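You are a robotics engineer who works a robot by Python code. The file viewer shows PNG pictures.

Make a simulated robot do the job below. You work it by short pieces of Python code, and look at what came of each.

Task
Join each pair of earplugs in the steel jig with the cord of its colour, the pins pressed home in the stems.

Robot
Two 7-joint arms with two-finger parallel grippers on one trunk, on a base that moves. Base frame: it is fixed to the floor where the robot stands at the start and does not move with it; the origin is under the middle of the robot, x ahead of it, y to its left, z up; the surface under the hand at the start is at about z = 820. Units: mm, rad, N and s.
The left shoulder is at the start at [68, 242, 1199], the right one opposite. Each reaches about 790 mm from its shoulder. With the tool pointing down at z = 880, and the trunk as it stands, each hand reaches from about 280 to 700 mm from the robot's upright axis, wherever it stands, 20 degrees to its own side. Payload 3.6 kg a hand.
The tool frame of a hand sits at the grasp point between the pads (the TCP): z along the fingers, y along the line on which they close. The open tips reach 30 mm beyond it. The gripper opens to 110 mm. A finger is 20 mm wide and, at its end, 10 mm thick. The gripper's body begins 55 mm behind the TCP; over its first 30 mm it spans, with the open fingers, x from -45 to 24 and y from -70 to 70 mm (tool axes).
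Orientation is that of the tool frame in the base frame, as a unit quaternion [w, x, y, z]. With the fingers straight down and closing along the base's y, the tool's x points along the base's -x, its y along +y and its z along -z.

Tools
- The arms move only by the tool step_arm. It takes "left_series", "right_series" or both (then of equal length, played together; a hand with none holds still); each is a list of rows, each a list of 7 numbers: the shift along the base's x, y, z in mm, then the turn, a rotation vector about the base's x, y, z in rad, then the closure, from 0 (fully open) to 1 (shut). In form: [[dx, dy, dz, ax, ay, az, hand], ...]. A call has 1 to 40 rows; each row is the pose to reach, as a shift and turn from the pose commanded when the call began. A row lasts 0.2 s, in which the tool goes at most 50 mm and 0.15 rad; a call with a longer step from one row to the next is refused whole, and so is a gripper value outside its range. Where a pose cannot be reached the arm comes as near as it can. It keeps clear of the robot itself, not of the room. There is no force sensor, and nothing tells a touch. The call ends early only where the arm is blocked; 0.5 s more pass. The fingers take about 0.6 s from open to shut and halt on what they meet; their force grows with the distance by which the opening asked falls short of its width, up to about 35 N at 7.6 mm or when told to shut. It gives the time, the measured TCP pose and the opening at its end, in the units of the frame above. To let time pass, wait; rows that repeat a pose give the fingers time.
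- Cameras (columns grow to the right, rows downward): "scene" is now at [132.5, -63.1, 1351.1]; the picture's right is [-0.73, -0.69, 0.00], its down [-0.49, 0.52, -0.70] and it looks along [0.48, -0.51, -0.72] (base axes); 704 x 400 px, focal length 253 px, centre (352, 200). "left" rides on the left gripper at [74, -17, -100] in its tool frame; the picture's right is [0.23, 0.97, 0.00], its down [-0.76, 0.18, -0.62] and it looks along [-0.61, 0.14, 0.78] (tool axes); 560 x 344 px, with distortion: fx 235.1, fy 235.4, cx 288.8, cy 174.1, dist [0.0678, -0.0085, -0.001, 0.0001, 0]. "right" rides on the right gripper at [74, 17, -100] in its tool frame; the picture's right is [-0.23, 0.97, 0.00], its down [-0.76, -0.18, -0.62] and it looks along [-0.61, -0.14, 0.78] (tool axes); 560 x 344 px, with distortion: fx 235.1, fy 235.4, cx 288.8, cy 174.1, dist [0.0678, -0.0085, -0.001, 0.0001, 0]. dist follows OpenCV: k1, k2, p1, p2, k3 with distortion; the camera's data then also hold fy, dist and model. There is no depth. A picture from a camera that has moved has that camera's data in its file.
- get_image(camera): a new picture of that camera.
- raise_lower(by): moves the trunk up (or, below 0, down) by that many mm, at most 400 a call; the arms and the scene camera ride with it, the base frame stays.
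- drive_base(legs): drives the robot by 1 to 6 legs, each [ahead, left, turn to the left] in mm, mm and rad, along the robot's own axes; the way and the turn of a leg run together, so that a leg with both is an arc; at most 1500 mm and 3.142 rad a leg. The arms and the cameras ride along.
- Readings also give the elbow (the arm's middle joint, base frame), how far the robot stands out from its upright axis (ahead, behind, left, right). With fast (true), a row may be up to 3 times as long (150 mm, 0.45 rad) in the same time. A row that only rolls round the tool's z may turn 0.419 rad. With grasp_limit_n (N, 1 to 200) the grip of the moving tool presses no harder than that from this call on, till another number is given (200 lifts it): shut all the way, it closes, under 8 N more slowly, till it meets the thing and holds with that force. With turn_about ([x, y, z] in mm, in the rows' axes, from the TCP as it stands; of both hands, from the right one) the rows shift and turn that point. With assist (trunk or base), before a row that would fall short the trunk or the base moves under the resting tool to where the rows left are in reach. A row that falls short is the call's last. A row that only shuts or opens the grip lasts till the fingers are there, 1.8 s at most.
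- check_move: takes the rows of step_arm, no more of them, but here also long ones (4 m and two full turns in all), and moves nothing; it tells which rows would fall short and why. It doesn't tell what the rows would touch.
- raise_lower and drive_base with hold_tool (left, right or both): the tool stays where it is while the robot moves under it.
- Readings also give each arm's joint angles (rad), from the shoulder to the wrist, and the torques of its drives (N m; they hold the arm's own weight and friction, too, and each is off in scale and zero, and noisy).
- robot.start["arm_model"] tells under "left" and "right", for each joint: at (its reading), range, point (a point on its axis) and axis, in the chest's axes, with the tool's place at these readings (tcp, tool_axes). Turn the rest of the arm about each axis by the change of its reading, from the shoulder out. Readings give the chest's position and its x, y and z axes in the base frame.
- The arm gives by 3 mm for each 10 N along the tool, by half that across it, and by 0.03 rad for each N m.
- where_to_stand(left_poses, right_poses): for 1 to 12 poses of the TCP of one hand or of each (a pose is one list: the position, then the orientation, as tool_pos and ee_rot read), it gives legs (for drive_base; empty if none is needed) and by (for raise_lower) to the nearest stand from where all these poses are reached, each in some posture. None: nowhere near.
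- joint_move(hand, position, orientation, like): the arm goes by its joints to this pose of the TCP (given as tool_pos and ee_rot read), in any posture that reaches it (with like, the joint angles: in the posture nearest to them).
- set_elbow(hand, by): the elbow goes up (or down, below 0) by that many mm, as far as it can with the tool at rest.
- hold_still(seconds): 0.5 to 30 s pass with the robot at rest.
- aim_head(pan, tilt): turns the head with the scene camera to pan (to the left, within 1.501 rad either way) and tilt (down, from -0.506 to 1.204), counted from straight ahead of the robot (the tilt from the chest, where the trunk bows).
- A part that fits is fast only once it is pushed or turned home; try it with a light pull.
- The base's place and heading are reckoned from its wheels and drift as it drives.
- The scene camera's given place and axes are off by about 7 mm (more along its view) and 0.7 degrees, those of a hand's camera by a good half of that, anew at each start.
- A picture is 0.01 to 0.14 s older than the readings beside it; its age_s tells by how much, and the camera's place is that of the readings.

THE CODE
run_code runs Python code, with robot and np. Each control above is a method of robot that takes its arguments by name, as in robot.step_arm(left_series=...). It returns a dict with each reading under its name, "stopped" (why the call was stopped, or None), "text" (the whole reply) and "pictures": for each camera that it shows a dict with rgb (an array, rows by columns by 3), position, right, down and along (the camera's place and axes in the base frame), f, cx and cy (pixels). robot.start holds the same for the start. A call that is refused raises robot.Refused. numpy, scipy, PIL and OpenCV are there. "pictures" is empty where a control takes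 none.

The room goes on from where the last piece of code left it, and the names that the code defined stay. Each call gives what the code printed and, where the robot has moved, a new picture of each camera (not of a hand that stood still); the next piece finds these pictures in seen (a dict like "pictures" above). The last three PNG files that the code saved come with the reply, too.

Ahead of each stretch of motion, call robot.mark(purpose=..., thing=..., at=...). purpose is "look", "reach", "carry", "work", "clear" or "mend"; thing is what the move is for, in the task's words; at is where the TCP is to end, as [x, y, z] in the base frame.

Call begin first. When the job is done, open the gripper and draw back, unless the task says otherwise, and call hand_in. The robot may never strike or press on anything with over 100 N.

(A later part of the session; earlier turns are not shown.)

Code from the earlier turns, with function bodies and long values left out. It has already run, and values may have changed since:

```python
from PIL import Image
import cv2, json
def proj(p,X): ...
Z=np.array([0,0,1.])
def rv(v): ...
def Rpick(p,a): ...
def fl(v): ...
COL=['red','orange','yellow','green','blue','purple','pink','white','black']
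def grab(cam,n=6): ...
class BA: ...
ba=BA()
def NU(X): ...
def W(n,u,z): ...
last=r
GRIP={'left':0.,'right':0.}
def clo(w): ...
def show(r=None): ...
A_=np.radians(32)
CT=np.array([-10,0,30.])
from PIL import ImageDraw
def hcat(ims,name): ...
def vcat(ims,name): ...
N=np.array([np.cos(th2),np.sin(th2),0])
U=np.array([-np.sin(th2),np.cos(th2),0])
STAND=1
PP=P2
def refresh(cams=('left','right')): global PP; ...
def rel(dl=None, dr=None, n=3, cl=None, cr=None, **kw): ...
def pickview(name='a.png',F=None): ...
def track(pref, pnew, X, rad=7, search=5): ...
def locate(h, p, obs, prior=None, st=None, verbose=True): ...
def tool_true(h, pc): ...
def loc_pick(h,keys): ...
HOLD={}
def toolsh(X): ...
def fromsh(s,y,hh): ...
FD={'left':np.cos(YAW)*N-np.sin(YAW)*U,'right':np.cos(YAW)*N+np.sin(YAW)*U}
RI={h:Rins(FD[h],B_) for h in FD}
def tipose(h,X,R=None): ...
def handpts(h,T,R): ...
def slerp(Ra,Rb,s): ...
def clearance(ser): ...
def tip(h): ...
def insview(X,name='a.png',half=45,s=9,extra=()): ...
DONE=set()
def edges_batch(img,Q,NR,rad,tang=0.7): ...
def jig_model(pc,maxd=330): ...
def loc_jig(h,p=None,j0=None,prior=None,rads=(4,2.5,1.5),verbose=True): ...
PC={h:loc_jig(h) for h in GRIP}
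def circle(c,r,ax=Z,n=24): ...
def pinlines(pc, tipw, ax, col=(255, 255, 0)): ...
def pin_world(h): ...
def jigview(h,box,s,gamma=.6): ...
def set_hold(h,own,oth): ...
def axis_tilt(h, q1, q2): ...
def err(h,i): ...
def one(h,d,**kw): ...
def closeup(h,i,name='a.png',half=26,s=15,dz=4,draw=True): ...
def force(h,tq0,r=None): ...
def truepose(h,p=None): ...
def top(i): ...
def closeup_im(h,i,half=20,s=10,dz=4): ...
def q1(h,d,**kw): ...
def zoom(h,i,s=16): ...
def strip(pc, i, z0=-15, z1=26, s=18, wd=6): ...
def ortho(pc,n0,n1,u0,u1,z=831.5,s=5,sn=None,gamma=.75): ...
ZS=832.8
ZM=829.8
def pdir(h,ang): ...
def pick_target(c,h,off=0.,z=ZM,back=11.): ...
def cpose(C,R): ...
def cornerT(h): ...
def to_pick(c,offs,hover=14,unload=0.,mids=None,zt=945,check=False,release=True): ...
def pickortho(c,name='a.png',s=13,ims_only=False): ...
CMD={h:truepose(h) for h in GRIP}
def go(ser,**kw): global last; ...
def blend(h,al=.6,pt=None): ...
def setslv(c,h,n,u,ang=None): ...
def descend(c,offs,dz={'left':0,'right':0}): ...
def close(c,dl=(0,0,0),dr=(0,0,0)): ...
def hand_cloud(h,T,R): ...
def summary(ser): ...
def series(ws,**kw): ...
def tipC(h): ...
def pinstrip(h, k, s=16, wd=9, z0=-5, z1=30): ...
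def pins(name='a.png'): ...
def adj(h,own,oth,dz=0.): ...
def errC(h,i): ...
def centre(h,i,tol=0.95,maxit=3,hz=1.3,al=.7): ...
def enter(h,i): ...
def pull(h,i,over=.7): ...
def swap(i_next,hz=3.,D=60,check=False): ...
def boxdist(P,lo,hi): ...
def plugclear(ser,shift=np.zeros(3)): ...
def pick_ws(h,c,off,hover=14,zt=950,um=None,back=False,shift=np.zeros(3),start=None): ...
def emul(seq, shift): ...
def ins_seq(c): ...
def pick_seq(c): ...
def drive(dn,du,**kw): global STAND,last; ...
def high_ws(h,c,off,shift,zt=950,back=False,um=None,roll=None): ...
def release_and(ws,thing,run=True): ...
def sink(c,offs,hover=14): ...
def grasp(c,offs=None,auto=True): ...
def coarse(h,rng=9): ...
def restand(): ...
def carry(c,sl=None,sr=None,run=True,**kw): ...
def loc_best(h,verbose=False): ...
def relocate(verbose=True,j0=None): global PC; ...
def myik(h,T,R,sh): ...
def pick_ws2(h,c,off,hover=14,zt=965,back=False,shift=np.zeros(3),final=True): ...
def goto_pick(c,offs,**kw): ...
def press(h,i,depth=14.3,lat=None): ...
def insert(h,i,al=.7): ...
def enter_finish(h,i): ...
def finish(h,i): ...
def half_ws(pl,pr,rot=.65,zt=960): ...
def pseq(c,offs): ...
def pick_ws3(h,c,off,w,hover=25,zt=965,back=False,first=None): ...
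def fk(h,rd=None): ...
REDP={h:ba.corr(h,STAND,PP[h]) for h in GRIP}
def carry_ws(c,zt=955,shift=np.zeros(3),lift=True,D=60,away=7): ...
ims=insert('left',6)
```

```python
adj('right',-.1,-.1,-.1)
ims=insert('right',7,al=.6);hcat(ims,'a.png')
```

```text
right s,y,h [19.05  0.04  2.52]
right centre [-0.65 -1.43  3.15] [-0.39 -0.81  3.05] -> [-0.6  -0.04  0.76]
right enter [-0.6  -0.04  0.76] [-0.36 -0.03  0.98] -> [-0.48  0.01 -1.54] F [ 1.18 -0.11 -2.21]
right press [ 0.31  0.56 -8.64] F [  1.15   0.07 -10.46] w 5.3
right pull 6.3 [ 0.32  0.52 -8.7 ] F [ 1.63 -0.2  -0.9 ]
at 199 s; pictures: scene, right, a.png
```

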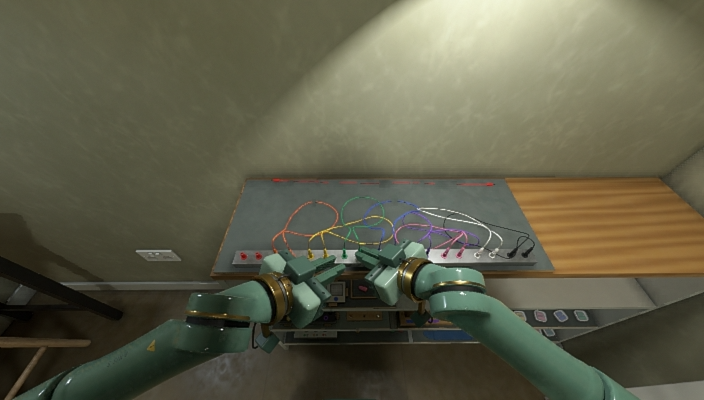

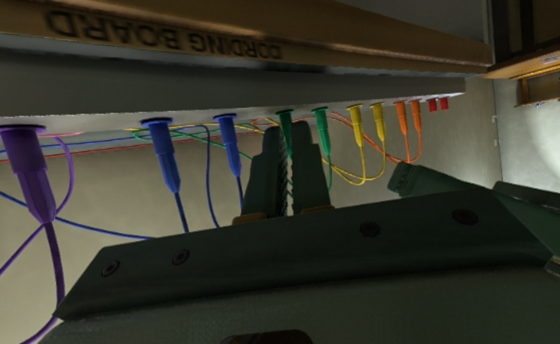

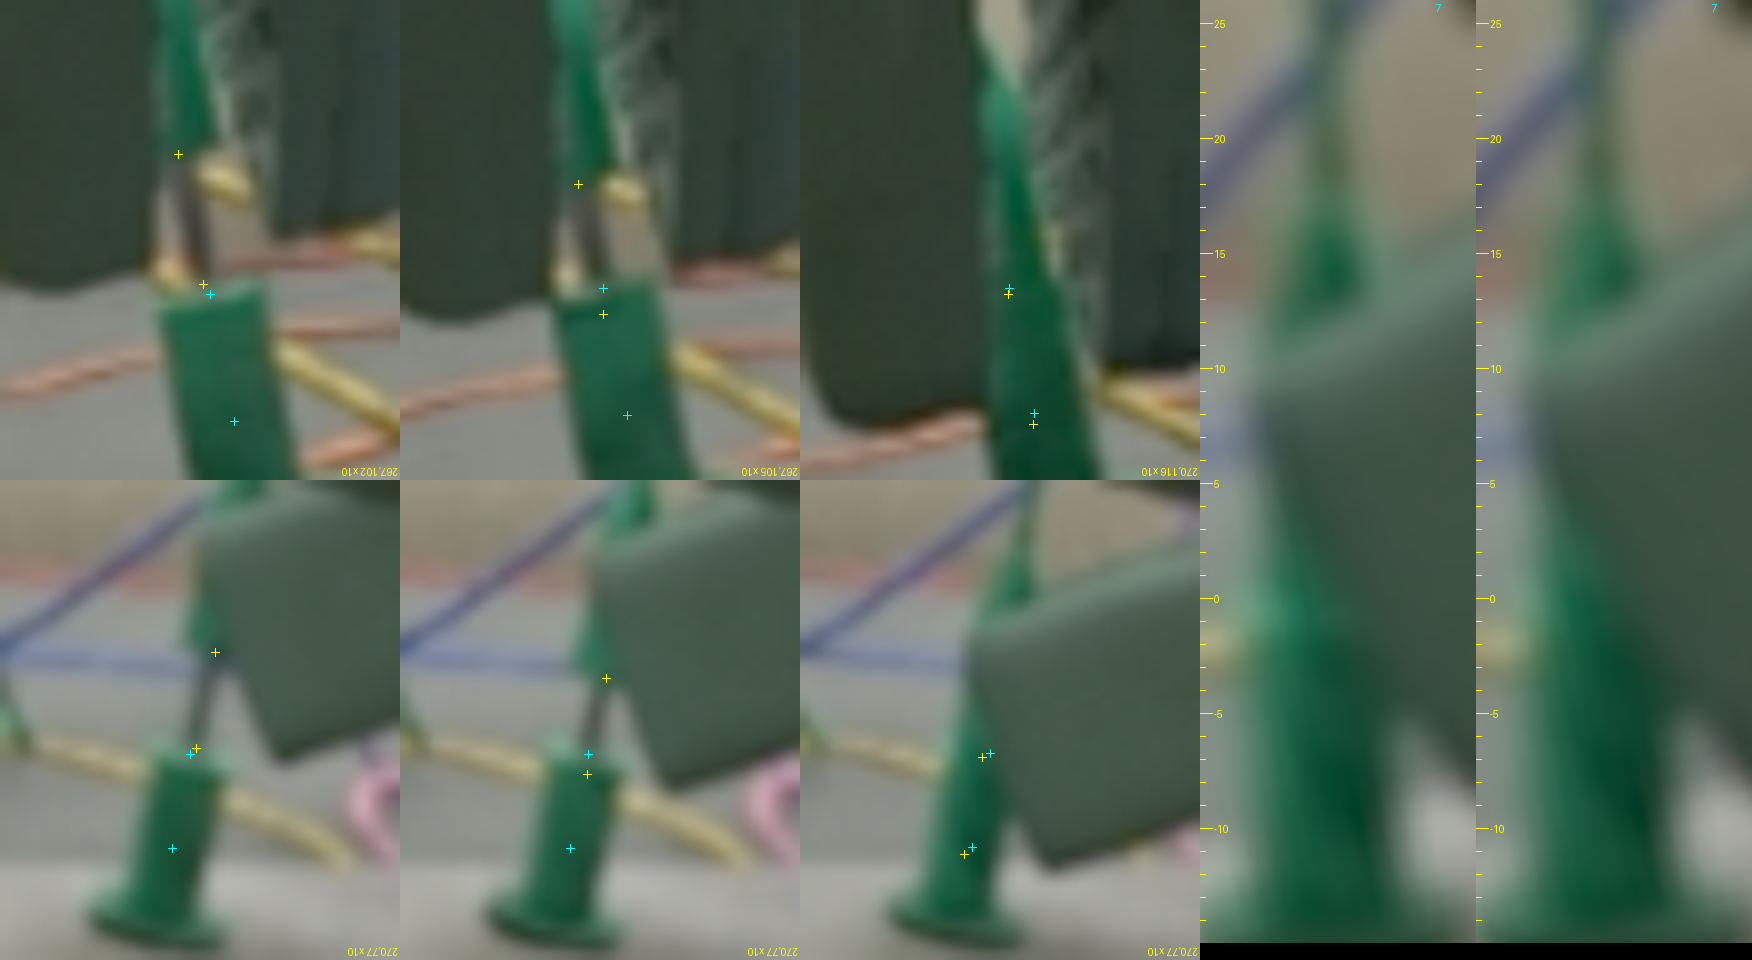

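```python
DONE.add(7)
from scipy.ndimage import gaussian_filter
def avg(cam,n=8):
    ps=[grab(cam) for _ in range(1)];p=dict(ps[0]);return p
def wallim(pc,n,u0,u1,z0,z1,s=1.):
    zz,uu=np.meshgrid(np.arange(z1,z0,-1/s),np.arange(u1,u0,-1/s),indexing='ij')
    X=n*N+uu[...,None]*U+zz[...,None]*Z;q=proj(pc,X.reshape(-1,3)).reshape(*zz.shape,2).astype(np.float32)
    im=cv2.remap(pc['rgb'].astype(np.float32),q[...,0],q[...,1],cv2.INTER_LINEAR,borderValue=0)
    return im
sc=ba.corr('scene',STAND,grab('scene'))
cams={'L0':REDP['left'],'R0':REDP['right'],'L':PC['left'],'R':PC['right'],'S':sc}
for k in cams: print(k,NU(cams[k]['position']))
ims=[]
for k in cams:
    g=wallim(cams[k],750,-950,400,700,1050,s=.8).mean(2);hp=(gaussian_filter(g,1.5)-gaussian_filter(g,10))/(gaussian_filter(g,10)+10)
    ims.append(Image.fromarray(np.clip(128+hp*3000,0,255).astype('uint8')).convert('RGB'))
vcat(ims,'a.png')
```

```text
L0 [664.01 -76.95 986.38]
R0 [ 665.85 -672.62  984.71]
L [ 319.46 -153.89  908.84]
R [ 364.07 -387.08  871.92]
S [ 220.98 -274.18 1341.02]
at 199 s; pictures: a.png
```

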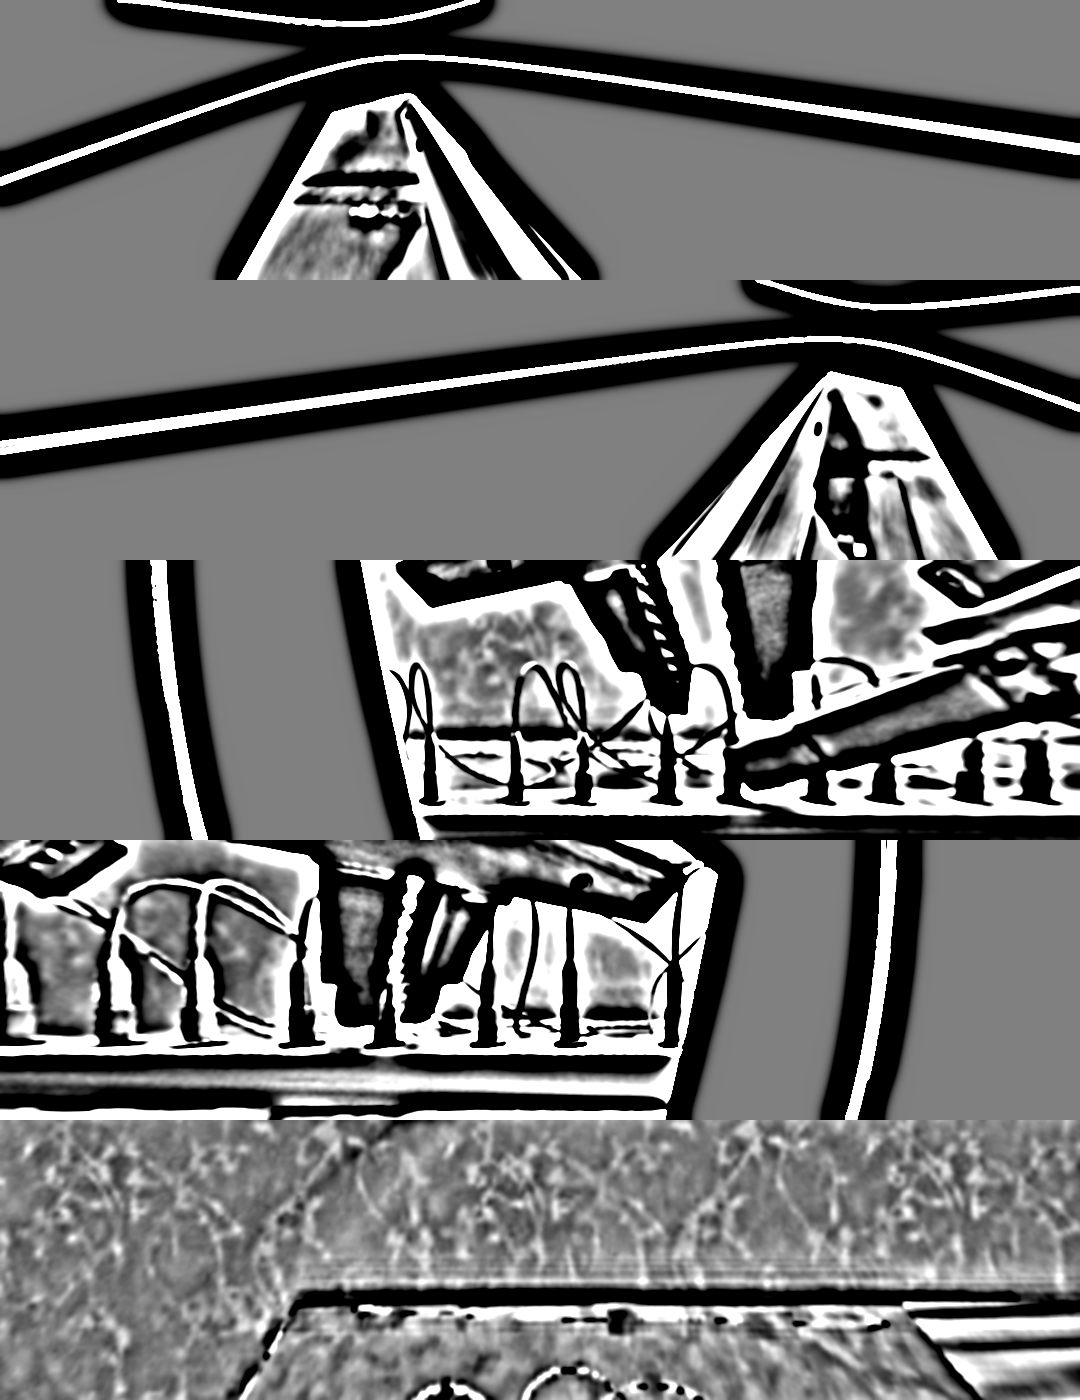

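```python
from scipy.ndimage import binary_erosion,median_filter
def hpw(pc,n,box,s=.7,sg=(2,10)):
    im=wallim(pc,n,*box,s=s);g=im.mean(2);ch=im/(g[...,None]+1e-3)
    rg=gaussian_filter(ch[...,0]-ch[...,1],.7);gb=gaussian_filter(ch[...,1]-ch[...,2],.7)
    m=(g>25)&(rg>-.06)&(rg<.13)&(gb>.05)&(gb<.42)&(np.abs(g-median_filter(g,9))<.05*g)
    m=binary_erosion(m,iterations=3).astype(float);L=np.log(g+5)
    f=lambda t:gaussian_filter(L*m,t)/(gaussian_filter(m,t)+1e-6)
    return np.clip(f(sg[0]*s)-f(sg[1]*s),-.025,.025)*m,m
for a,b,box in(('L','S',(-250,60,865,990)),('R','S',(-100,400,865,990)),('L0','S',(-120,60,850,930)),('R0','S',(-790,-630,850,930)),('L0','L',(-120,60,850,930))):
    out=[]
    for n in range(738,772,2):
        x,m1=hpw(cams[a],n,box);y,m2=hpw(cams[b],n,box);m=m1*m2;x=x*m;y=y*m
        out.append((n,round(float((x*y).sum()/np.sqrt((x*x).sum()*(y*y).sum()+1e-12)),2)))
    print(a,b,int(m.sum()),out)
```

```text
L S 8522 [(738, 0.34), (740, 0.41), (742, 0.49), (744, 0.59), (746, 0.69), (748, 0.79), (750, 0.86), (752, 0.9), (754, 0.88), (756, 0.82), (758, 0.72), (760, 0.61), (762, 0.49), (764, 0.4), (766, 0.31), (768, 0.25), (770, 0.2)]
R S 11042 [(738, -0.19), (740, -0.18), (742, -0.14), (744, -0.07), (746, 0.05), (748, 0.2), (750, 0.37), (752, 0.53), (754, 0.63), (756, 0.65), (758, 0.59), (760, 0.47), (762, 0.32), (764, 0.17), (766, 0.05), (768, -0.03), (770, -0.08)]
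L0 S 2273 [(738, 0.29), (740, 0.37), (742, 0.43), (744, 0.46), (746, 0.5), (748, 0.52), (750, 0.55), (752, 0.56), (754, 0.57), (756, 0.53), (758, 0.49), (760, 0.44), (762, 0.41), (764, 0.38), (766, 0.37), (768, 0.35), (770, 0.33)]
R0 S 2621 [(738, 0.36), (740, 0.34), (742, 0.27), (744, 0.23), (746, 0.19), (748, 0.15), (750, 0.15), (752, 0.15), (754, 0.16), (756, 0.2), (758, 0.19), (760, 0.23), (762, 0.21), (764, 0.2), (766, 0.16), (768, 0.13), (770, 0.1)]
L0 L 308 [(738, 0.46), (740, 0.33), (742, 0.28), (744, 0.32), (746, 0.45), (748, 0.58), (750, 0.62), (752, 0.56), (754, 0.52), (756, 0.38), (758, 0.15), (760, -0.08), (762, -0.31), (764, -0.4), (766, -0.38), (768, -0.32), (770, -0.2)]
at 199 s; pictures: none, as the robot has not moved
```

```python
def farpose(h,n,u,z,ang,w):
    p=pdir(h,np.radians(ang));side=np.cross(p,Z)*(1 if h=='left' else -1)
    return cpose(W(n,u,z)-side*w/2,Rpick(p,A_))
def farT(h):
    T,R=truepose(h);sg=1 if h=='left' else -1;w=last[h+'_width']/2
    return {k:NU(T+R@np.array(v)) for k,v in dict(far_in=[-10,sg*w,30],near_in=[-10,-sg*w,30],thick_out=[10,sg*(w+15),9],carriage=[24,sg*max(w+15,54),-55]).items()}
WR={'left':94,'right':74};FA={'left':(731,-86,-4),'right':(720,-659,1)}
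ws={}
for h in GRIP:
    n,u,a=FA[h];w=WR[h];Tg,Rg=farpose(h,n-8,u,ZM+22,a,w);g=NU(Tg+Rg@CT);T0,R0_=CMD[h];C0=NU(T0+R0_@CT);sg=1 if h=='left' else -1;wl=[]
    if h=='right':
        b=W(*C0)-FD[h]*38+Z*6;wl.append((*cpose(b,R0_),clo(14)));C0=NU(b)
    du=g[1]-C0[1]
    wl.append((*cpose(W(470,C0[1]+du*.2+sg*8,947),slerp(R0_,Rg,.22)),clo(14)))
    wl.append((*cpose(W(468+(g[0]-468)*.45,C0[1]+du*.62+sg*8,965),slerp(R0_,Rg,.65)),clo(w*.4)))
    wl+=[(*cpose(W(g[0]-25,g[1]-du*.02,920),Rg),clo(w)),(Tg+Z*22-N*4,Rg,clo(w)),(Tg,Rg,clo(w))]
    ws[h]=wl
release_and(ws,'red cord, both ends',run=False)
```

```text
every row is in reach
rows 22 hand gap 46
left max n 729.0 tips [(439, -249, 903), (445, -237, 915), (460, -212, 936), (480, -190, 947), (505, -168, 957), (533, -147, 963), (562, -128, 965), (594, -108, 959), (627, -90, 943), (658, -76, 917), (676, -74, 865)] body min z over jig 988.0
right max n 729.0 tips [(482, -294, 866), (456, -317, 870), (459, -362, 909), (468, -410, 943), (490, -455, 954), (521, -498, 962), (554, -541, 965), (587, -588, 960), (623, -635, 945), (655, -663, 919), (674, -668, 865)] body min z over jig 890.0
near plugs {'left': {}, 'right': {7: (-1.1, 0), 8: (2.9, 0)}}
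at 199 s; pictures: scene
```

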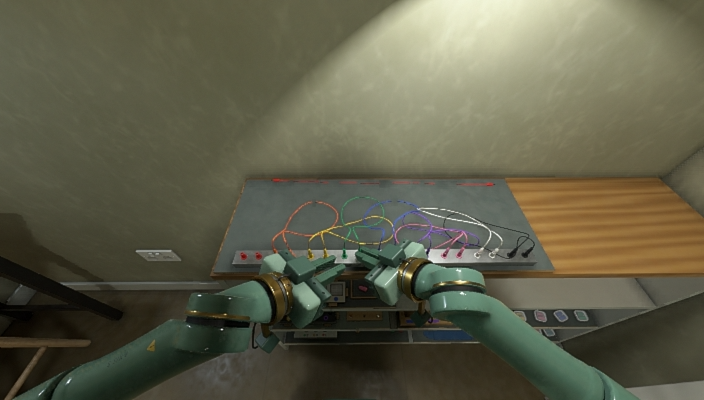

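```python
T,R,c=ws['left'][0];ws['left'][0]=(T+Z*7+N*3,R,c)
def redview(name='a.png',s=9,boxes=None):
    boxes=boxes or {'left':(665,765,-130,-35),'right':(665,765,-715,-620)};ims=[]
    for h in GRIP:
        n0,n1,u0,u1=boxes[h];im=ortho(ba.corr(h,STAND,PP[h]),n0,n1,u0,u1,z=ZS-1,s=s,gamma=.55);d=ImageDraw.Draw(im);f=lambda X:((u1-X@U)*s,(n1-X@N)*s)
        T,R=truepose(h);w=last[h+'_width']
        for sg in(1,-1): d.line([f(T+R@[-10,sg*w/2,30]),f(T+R@[-10,sg*(w/2+10.3),30])],fill=(255,128,0),width=2)
        ims.append(im);print(h,farT(h),'wrist',NU(fk(h)[0][5]))
    hcat(ims,name)
if release_and(ws,'red cord, both ends'): show();redview()
```

```text
every row is in reach
rows 22 hand gap 46
left max n 729.0 tips [(439, -249, 903), (446, -237, 918), (463, -212, 943), (483, -190, 953), (507, -168, 959), (534, -147, 964), (562, -128, 965), (594, -108, 959), (627, -90, 943), (658, -76, 917), (676, -74, 865)] body min z over jig 995.0
right max n 729.0 tips [(482, -294, 866), (456, -317, 870), (459, -362, 909), (468, -410, 943), (490, -455, 954), (521, -498, 962), (554, -541, 965), (587, -588, 960), (623, -635, 945), (655, -663, 919), (674, -668, 865)] body min z over jig 890.0
near plugs {'left': {}, 'right': {7: (-1.1, 0), 8: (2.9, 0)}}
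left [675.25 -90.26 882.2 ] w 94.0 q [1.353, 0.12, -1.377, 0.84, 1.541, -2.213, -0.164] elb [ 431.88  -23.32 1093.1 ]
right [ 677.32 -652.5   884.  ] w 74.0 q [1.244, 0.45, -1.1, 0.909, 1.292, -2.114, -0.513] elb [ 400.19 -631.05 1076.8 ]
t 203.9 base [-11.9, -281.6, -0.278] chest [38.3, -294.0, 1197.9]
left {'far_in': array([722.38, -87.76, 852.58]), 'near_in': array([628.67, -80.5 , 851.93]), 'thick_out': array([737.59, -83.11, 881.09]), 'carriage': array([ 735.46, -105.12,  942.76])} wrist [ 664.44 -189.89 1044.65]
right {'far_in': array([ 713.65, -658.24,  851.38]), 'near_in': array([ 639.67, -659.22,  852.14]), 'thick_out': array([ 729.02, -663.83,  879.64]), 'carriage': array([ 731.36, -641.66,  941.27])} wrist [ 676.32 -549.35 1044.1 ]
at 204 s; pictures: scene, right, left, a.png
```

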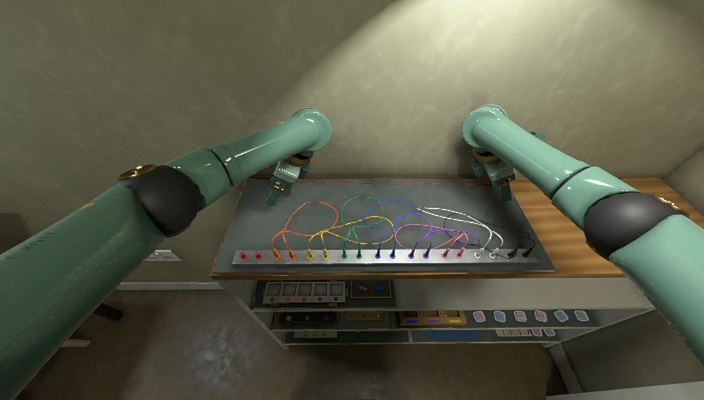

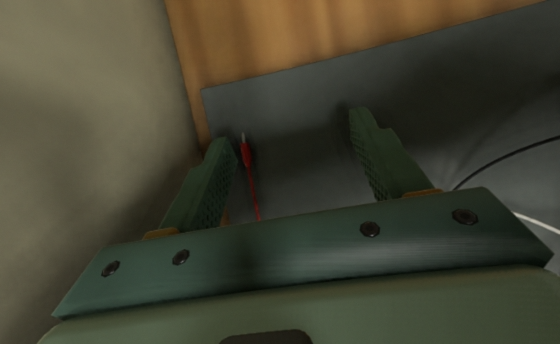

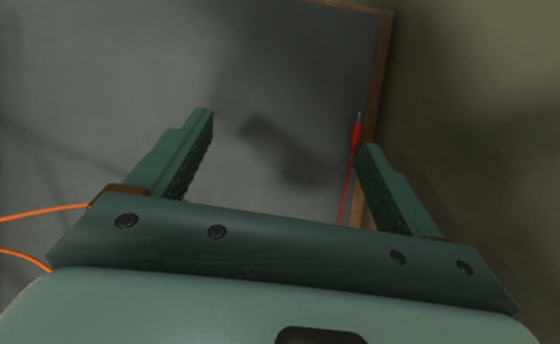

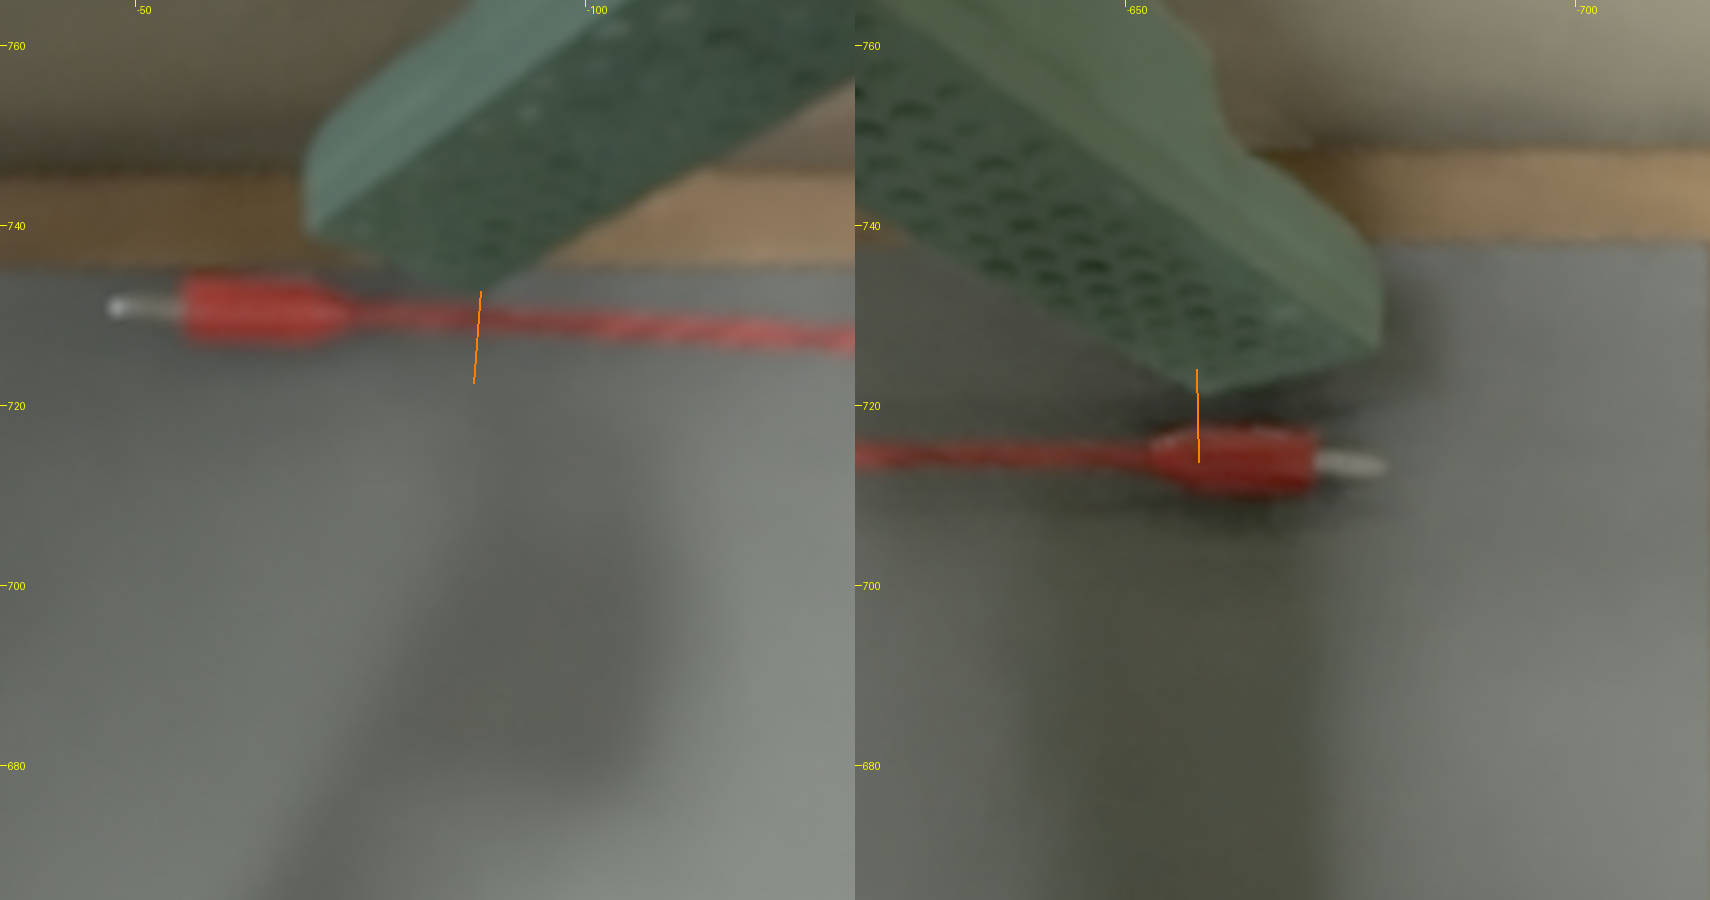

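```python
for h in GRIP: print(blend(h,.7))
FA={'left':(731.7,-86,-4),'right':(720,-657.5,1)}
ws={h:[(*farpose(h,FA[h][0]+dn,FA[h][1],ZM+z,FA[h][2],WR[h]),GRIP[h]) for dn,z in((-2.5,13),(0,7.5))] for h in GRIP}
ser=series(ws,vmax=8);tx=robot.check_move(**ser)['text'];print(tx,len(ser['left_series']))
if tx.startswith('every'):
    TQ0={h:np.array(last[h+'_joint torques']) for h in GRIP}
    robot.mark(purpose='reach',thing='red cord, both ends',at=fl(ws['left'][-1][0]));go(ser);refresh();show();redview()
    for h in GRIP: print(h,'F',force(h,TQ0[h]))
```

```text
[-0.59 -1.41  0.45]
[ 1.65  0.91 -0.04]
every row is in reach 4
left [684.94 -87.78 866.8 ] w 94.0 q [1.351, 0.051, -1.388, 0.665, 1.456, -2.084, -0.291] elb [ 431.4   -47.02 1090.3 ]
right [ 683.44 -649.86  867.1 ] w 74.0 q [1.244, 0.412, -1.121, 0.82, 1.229, -2.007, -0.583] elb [ 403.11 -621.   1073.8 ]
t 205.2 base [-11.9, -281.6, -0.278] chest [38.4, -294.0, 1197.9]
left {'far_in': array([733.16, -84.26, 836.5 ]), 'near_in': array([639.37, -78.02, 836.11]), 'thick_out': array([748.4 , -79.44, 864.97]), 'carriage': array([ 746.68, -101.44,  926.65])} wrist [ 676.4  -186.78 1028.58]
right {'far_in': array([ 719.78, -658.03,  836.38]), 'near_in': array([ 645.8 , -659.47,  836.58]), 'thick_out': array([ 734.97, -663.5 ,  864.76]), 'carriage': array([ 736.71, -641.26,  926.39])} wrist [ 680.87 -548.74 1027.76]
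left F [ 1.42  0.39 -0.45]
right F [-0.97  0.23  0.5 ]
at 205 s; pictures: scene, right, left, a.png
```

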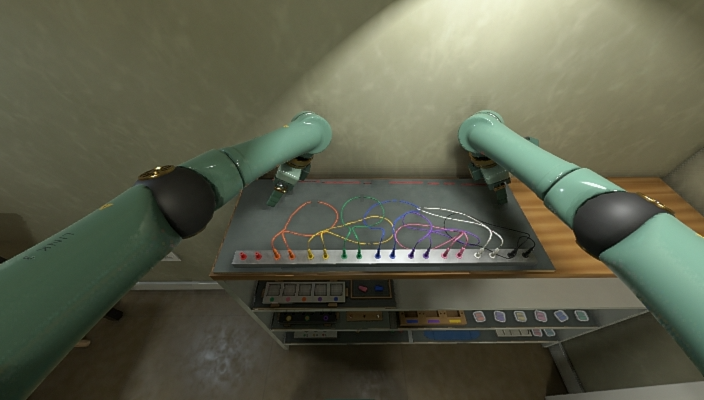

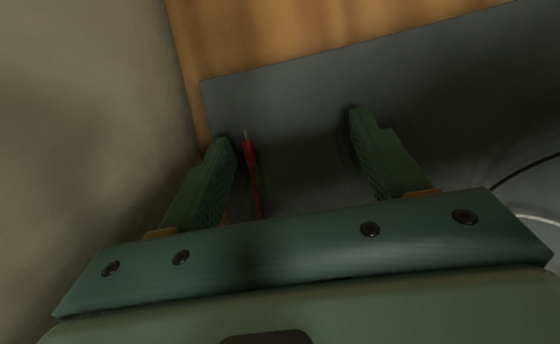

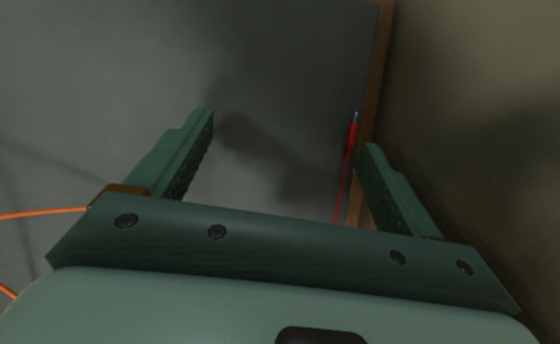

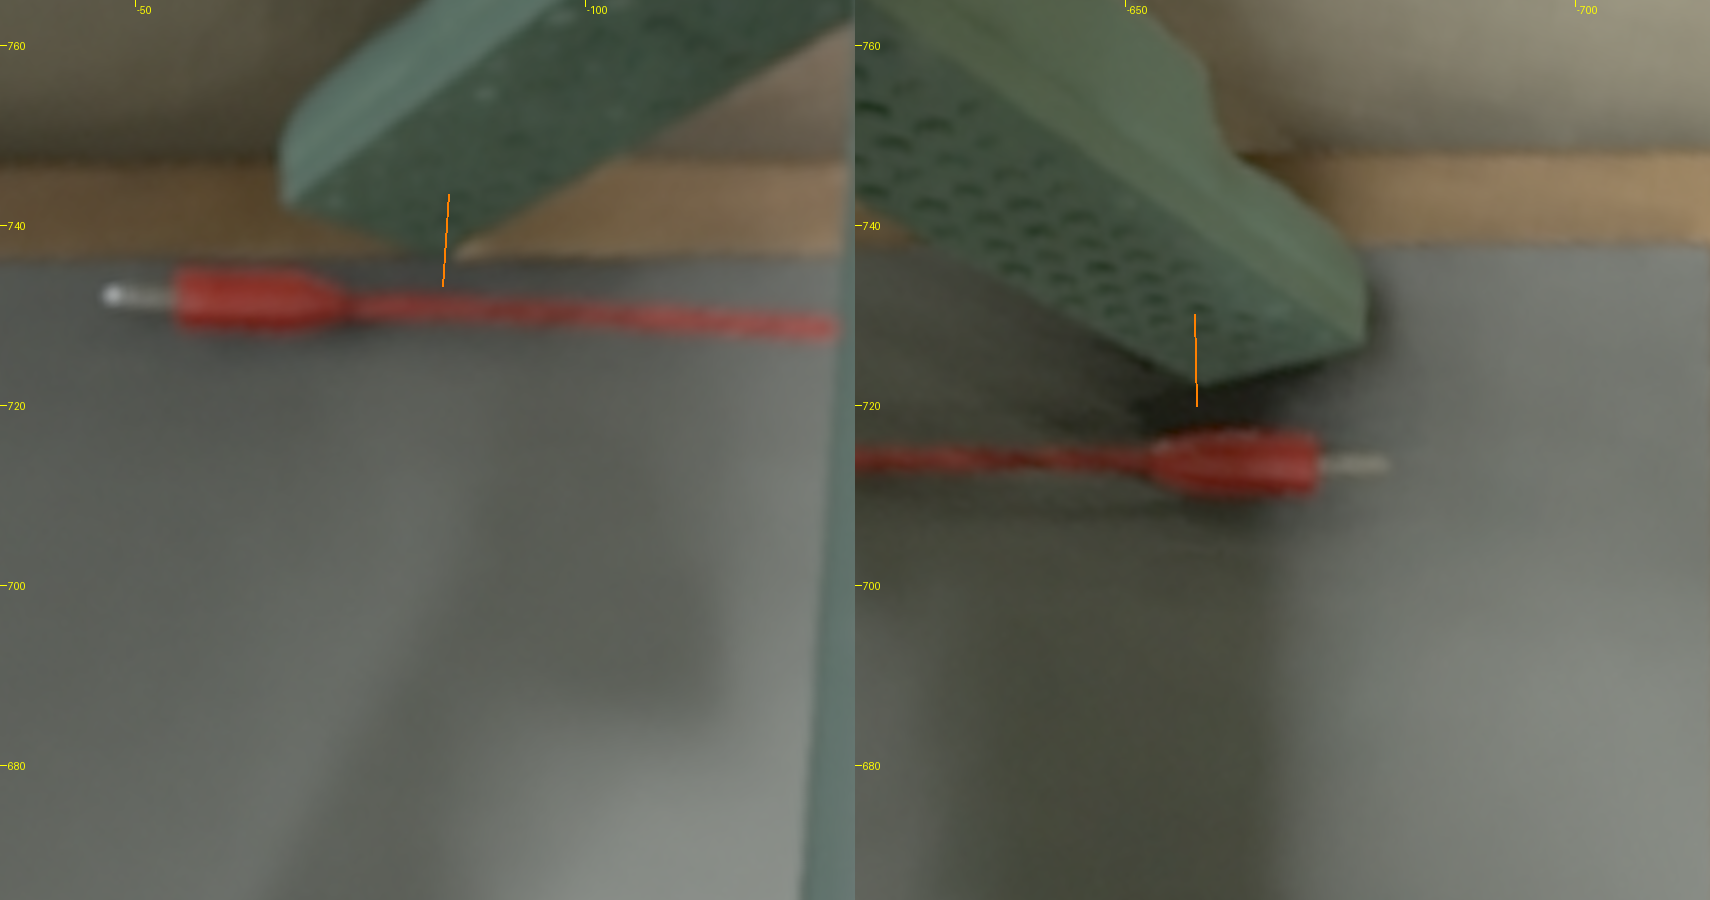

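```python
d={'left':W(.2,-.5,ZM-836.4-.2),'right':W(0,0,ZM-836.4)}
ser={h+'_series':[fl([d[h][0]*a,d[h][1]*a,d[h][2]*b,0,0,0,GRIP[h]]) for a,b in((1,.35),(1,.75),(1,1))] for h in GRIP}
tx=robot.check_move(**ser)['text'];print(tx)
if tx.startswith('every'):
    TQ0={h:np.array(last[h+'_joint torques']) for h in GRIP}
    robot.mark(purpose='reach',thing='red cord, both ends',at=fl(CMD['left'][0]+d['left']));go(ser);refresh();show();redview()
    for h in GRIP: print(h,'F',force(h,TQ0[h]))
```

```text
every row is in reach
left [686.09 -88.19 860.8 ] w 94.0 q [1.346, 0.028, -1.393, 0.618, 1.433, -2.046, -0.325] elb [ 430.37  -54.15 1088.5 ]
right [ 684.23 -650.47  861.2 ] w 74.0 q [1.241, 0.403, -1.124, 0.803, 1.216, -1.988, -0.592] elb [ 405.92 -619.91 1073.7 ]
t 206.1 base [-11.9, -281.6, -0.278] chest [38.1, -294.1, 1198.0]
left {'far_in': array([733.95, -85.36, 829.05]), 'near_in': array([640.16, -79.02, 828.87]), 'thick_out': array([749.24, -80.62, 857.51]), 'carriage': array([ 747.62, -102.75,  919.15])} wrist [ 677.15 -188.39 1022.32]
right {'far_in': array([ 720.11, -657.94,  830.82]), 'near_in': array([ 646.13, -659.5 ,  830.97]), 'thick_out': array([ 735.29, -663.39,  859.21]), 'carriage': array([ 736.94, -641.17,  920.85])} wrist [ 680.98 -547.9  1023.47]
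left F [-0.43 -0.28 -1.42]
right F [0.17 0.48 0.26]
at 206 s; pictures: scene, right, left, a.png
```

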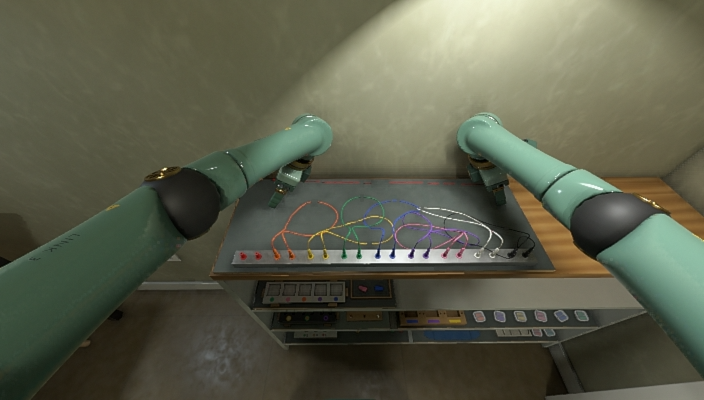

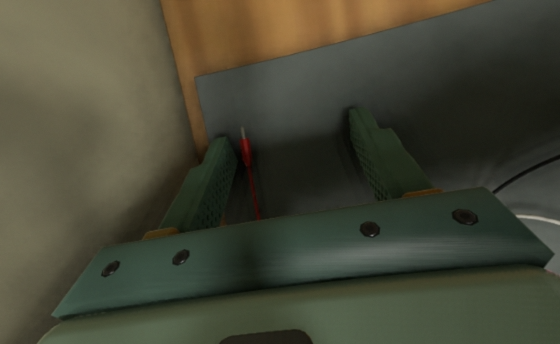

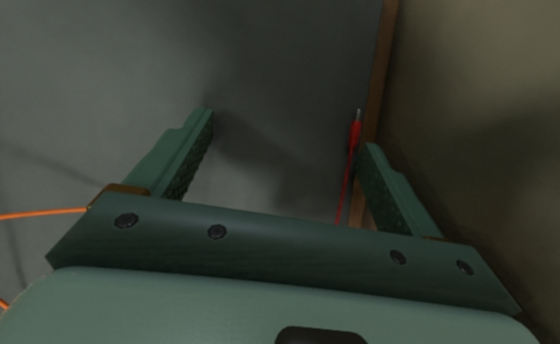

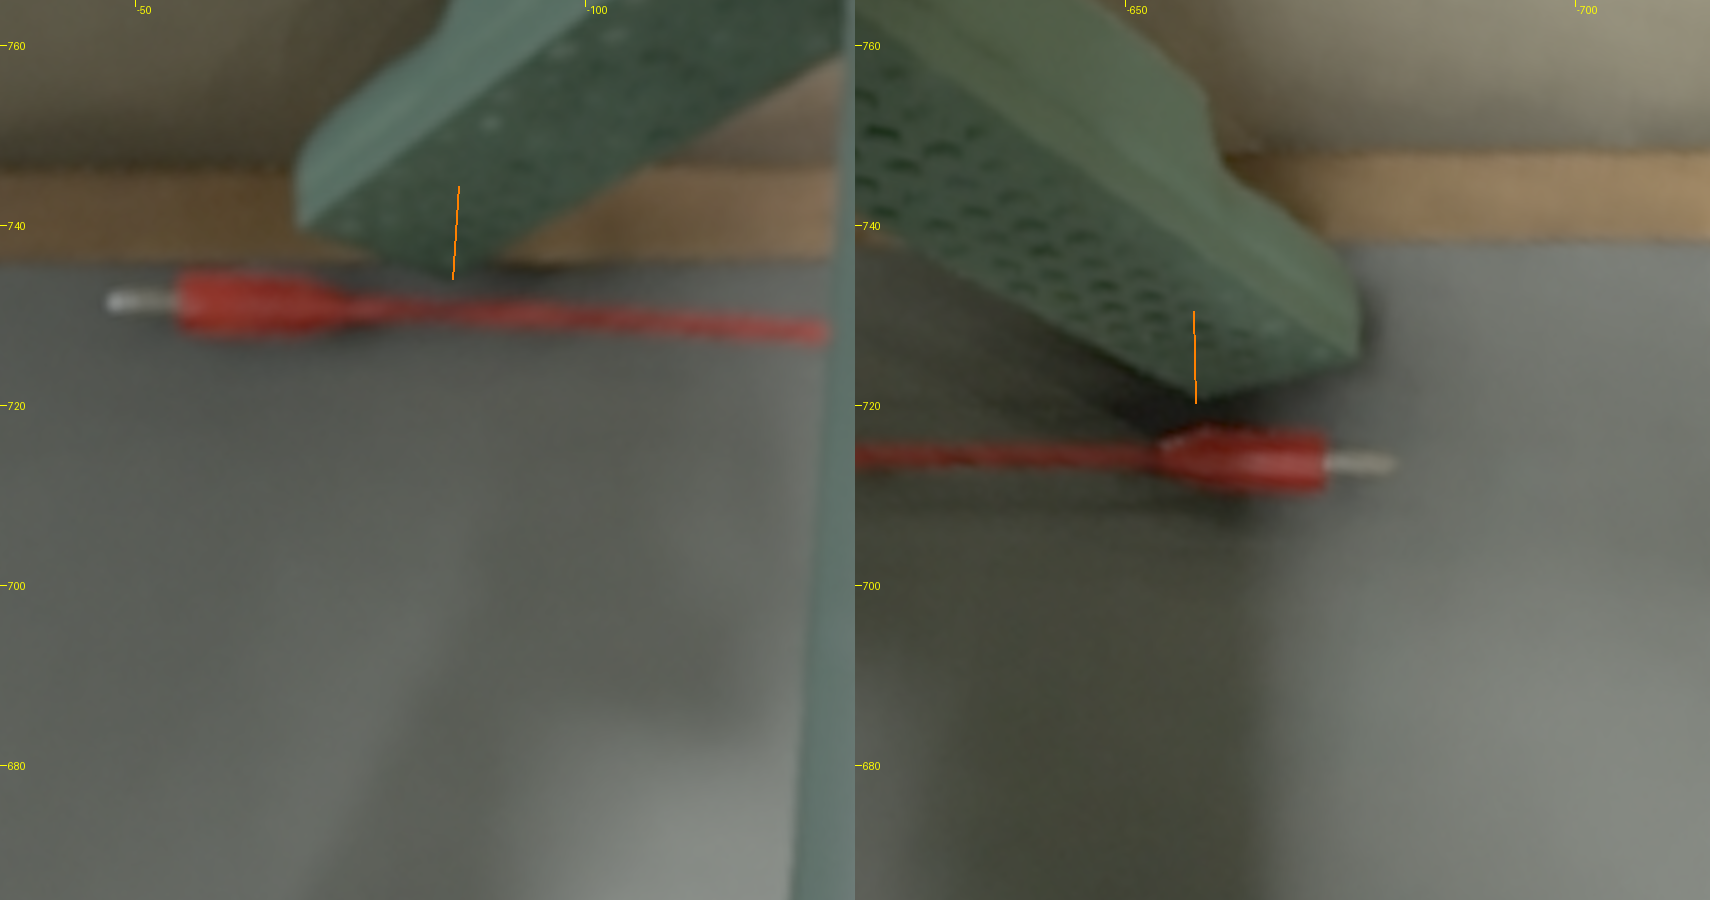

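```python
d={'left':W(-3,0,0),'right':W(0,-1,-.6)};m=6
ser={h+'_series':[fl([*(d[h]*min(1,(k+1)/2)),0,0,0,clo(WR[h]+(20-WR[h])*(k+1)/m)]) for k in range(m)] for h in GRIP}
robot.mark(purpose='work',thing='red cord, draw both ends away from the wall',at=fl(CMD['left'][0]+d['left']));go(ser,grasp_limit_n=25);refresh();show()
redview(boxes={'left':(650,745,-130,-35),'right':(650,745,-715,-620)})
```

```text
left [682.07 -89.41 860.9 ] w 20.0 q [1.339, 0.049, -1.388, 0.665, 1.445, -2.075, -0.291] elb [ 430.65  -48.05 1087.9 ]
right [ 683.75 -651.34  859.9 ] w 20.1 q [1.243, 0.398, -1.122, 0.787, 1.215, -1.986, -0.593] elb [ 403.64 -614.32 1068.7 ]
t 208.8 base [-11.9, -281.6, -0.278] chest [37.9, -293.7, 1198.0]
left {'far_in': array([692.69, -82.65, 829.86]), 'near_in': array([672.73, -81.3 , 829.83]), 'thick_out': array([708.  , -77.93, 858.31]), 'carriage': array([ 735.34, -102.08,  919.98])} wrist [ 673.64 -187.8  1022.58]
right {'far_in': array([ 692.22, -658.85,  830.3 ]), 'near_in': array([ 672.12, -659.08,  830.39]), 'thick_out': array([ 707.41, -664.39,  858.66]), 'carriage': array([ 736.39, -641.75,  920.13])} wrist [ 681.89 -549.08 1023.02]
at 209 s; pictures: scene, right, left, a.png
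```

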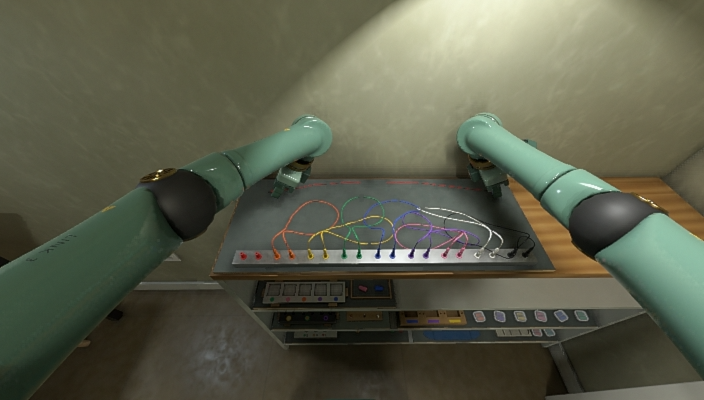

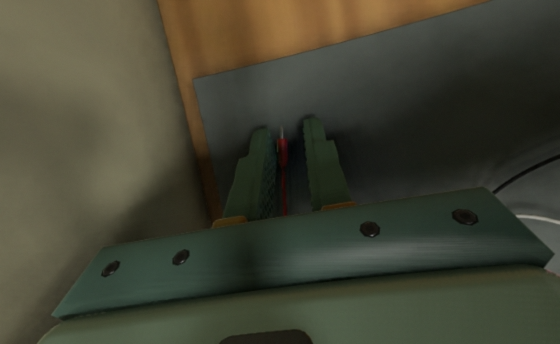

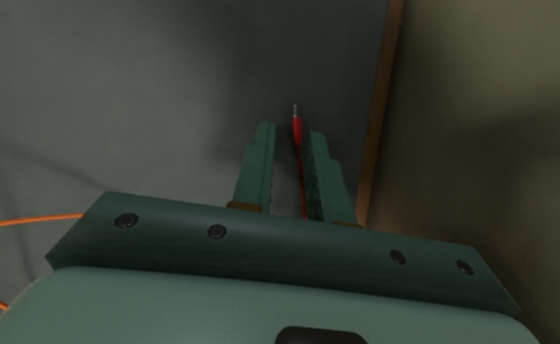

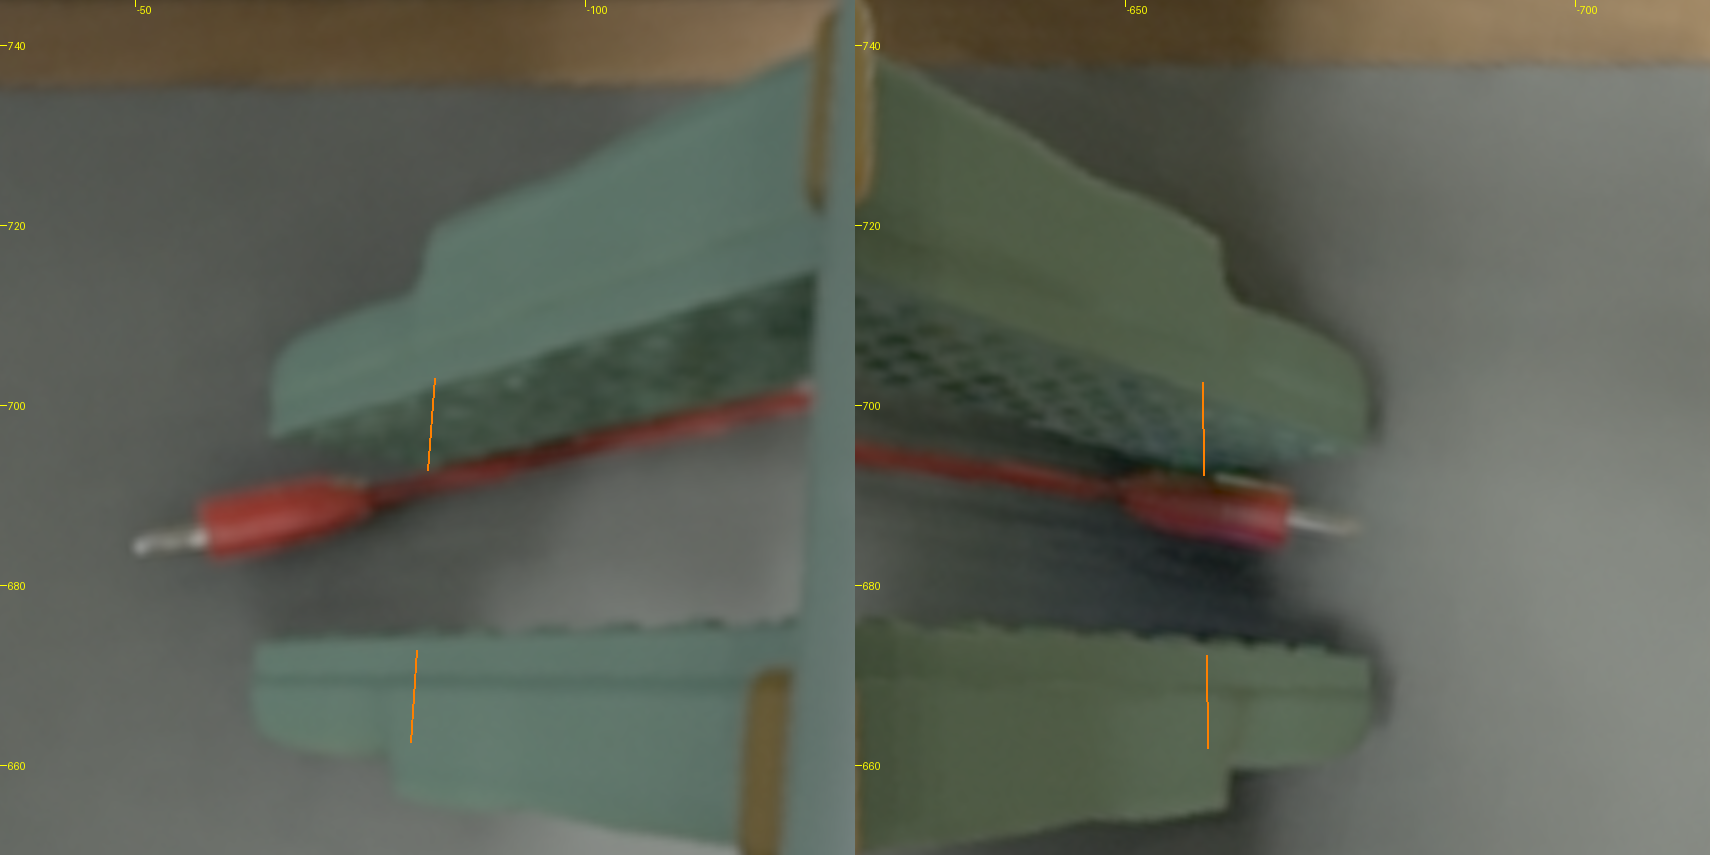

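```python
def rowsto(h,dC,yaw,lift):
    T0,R0_=CMD[h];C0=T0+R0_@CT;rows=[]
    for a,b,z in((.15,1,lift*.8),(.6,1,lift),(.92,1,lift*.6),(1,1,0)):
        R=rv([0,0,np.radians(yaw)*a])@R0_;C=C0+W(dC[0]*b,dC[1]*a,dC[2]*a+z);rows.append(fl([*(C-R@CT-T0),0,0,np.radians(yaw)*a,GRIP[h]]))
    return rows
ser=dict(left_series=rowsto('left',(1,12,0),4,.9),right_series=rowsto('right',(1,3,-.4),0,.3))
tx=robot.check_move(**ser)['text'];print(tx)
if tx.startswith('every'):
    robot.mark(purpose='reach',thing='red cord, both sleeves',at=fl(CMD['left'][0]+ser['left_series'][-1][:3]));go(ser);refresh();show()
    redview(boxes={'left':(660,715,-105,-40),'right':(660,715,-695,-630)},s=13)
```

```text
every row is in reach
left [684.18 -76.06 861.8 ] w 20.0 q [1.347, 0.03, -1.375, 0.576, 1.442, -2.058, -0.298] elb [ 429.97  -53.85 1089.6 ]
right [ 683.54 -649.84  860.4 ] w 20.1 q [1.246, 0.386, -1.124, 0.773, 1.208, -1.979, -0.595] elb [ 407.58 -609.07 1073.4 ]
t 210.1 base [-11.9, -281.6, -0.278] chest [37.8, -294.8, 1198.2]
left {'far_in': array([693.82, -69.66, 830.43]), 'near_in': array([673.82, -69.63, 830.43]), 'thick_out': array([708.83, -63.88, 858.84]), 'carriage': array([737.8 , -86.03, 920.51])} wrist [ 683.1  -176.9  1022.12]
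right {'far_in': array([ 694.83, -656.53,  829.93]), 'near_in': array([ 674.73, -656.74,  830.  ]), 'thick_out': array([ 709.99, -662.07,  858.31]), 'carriage': array([ 738.91, -639.41,  919.8 ])} wrist [ 683.38 -546.78 1022.67]
at 210 s; pictures: scene, left, a.png
```

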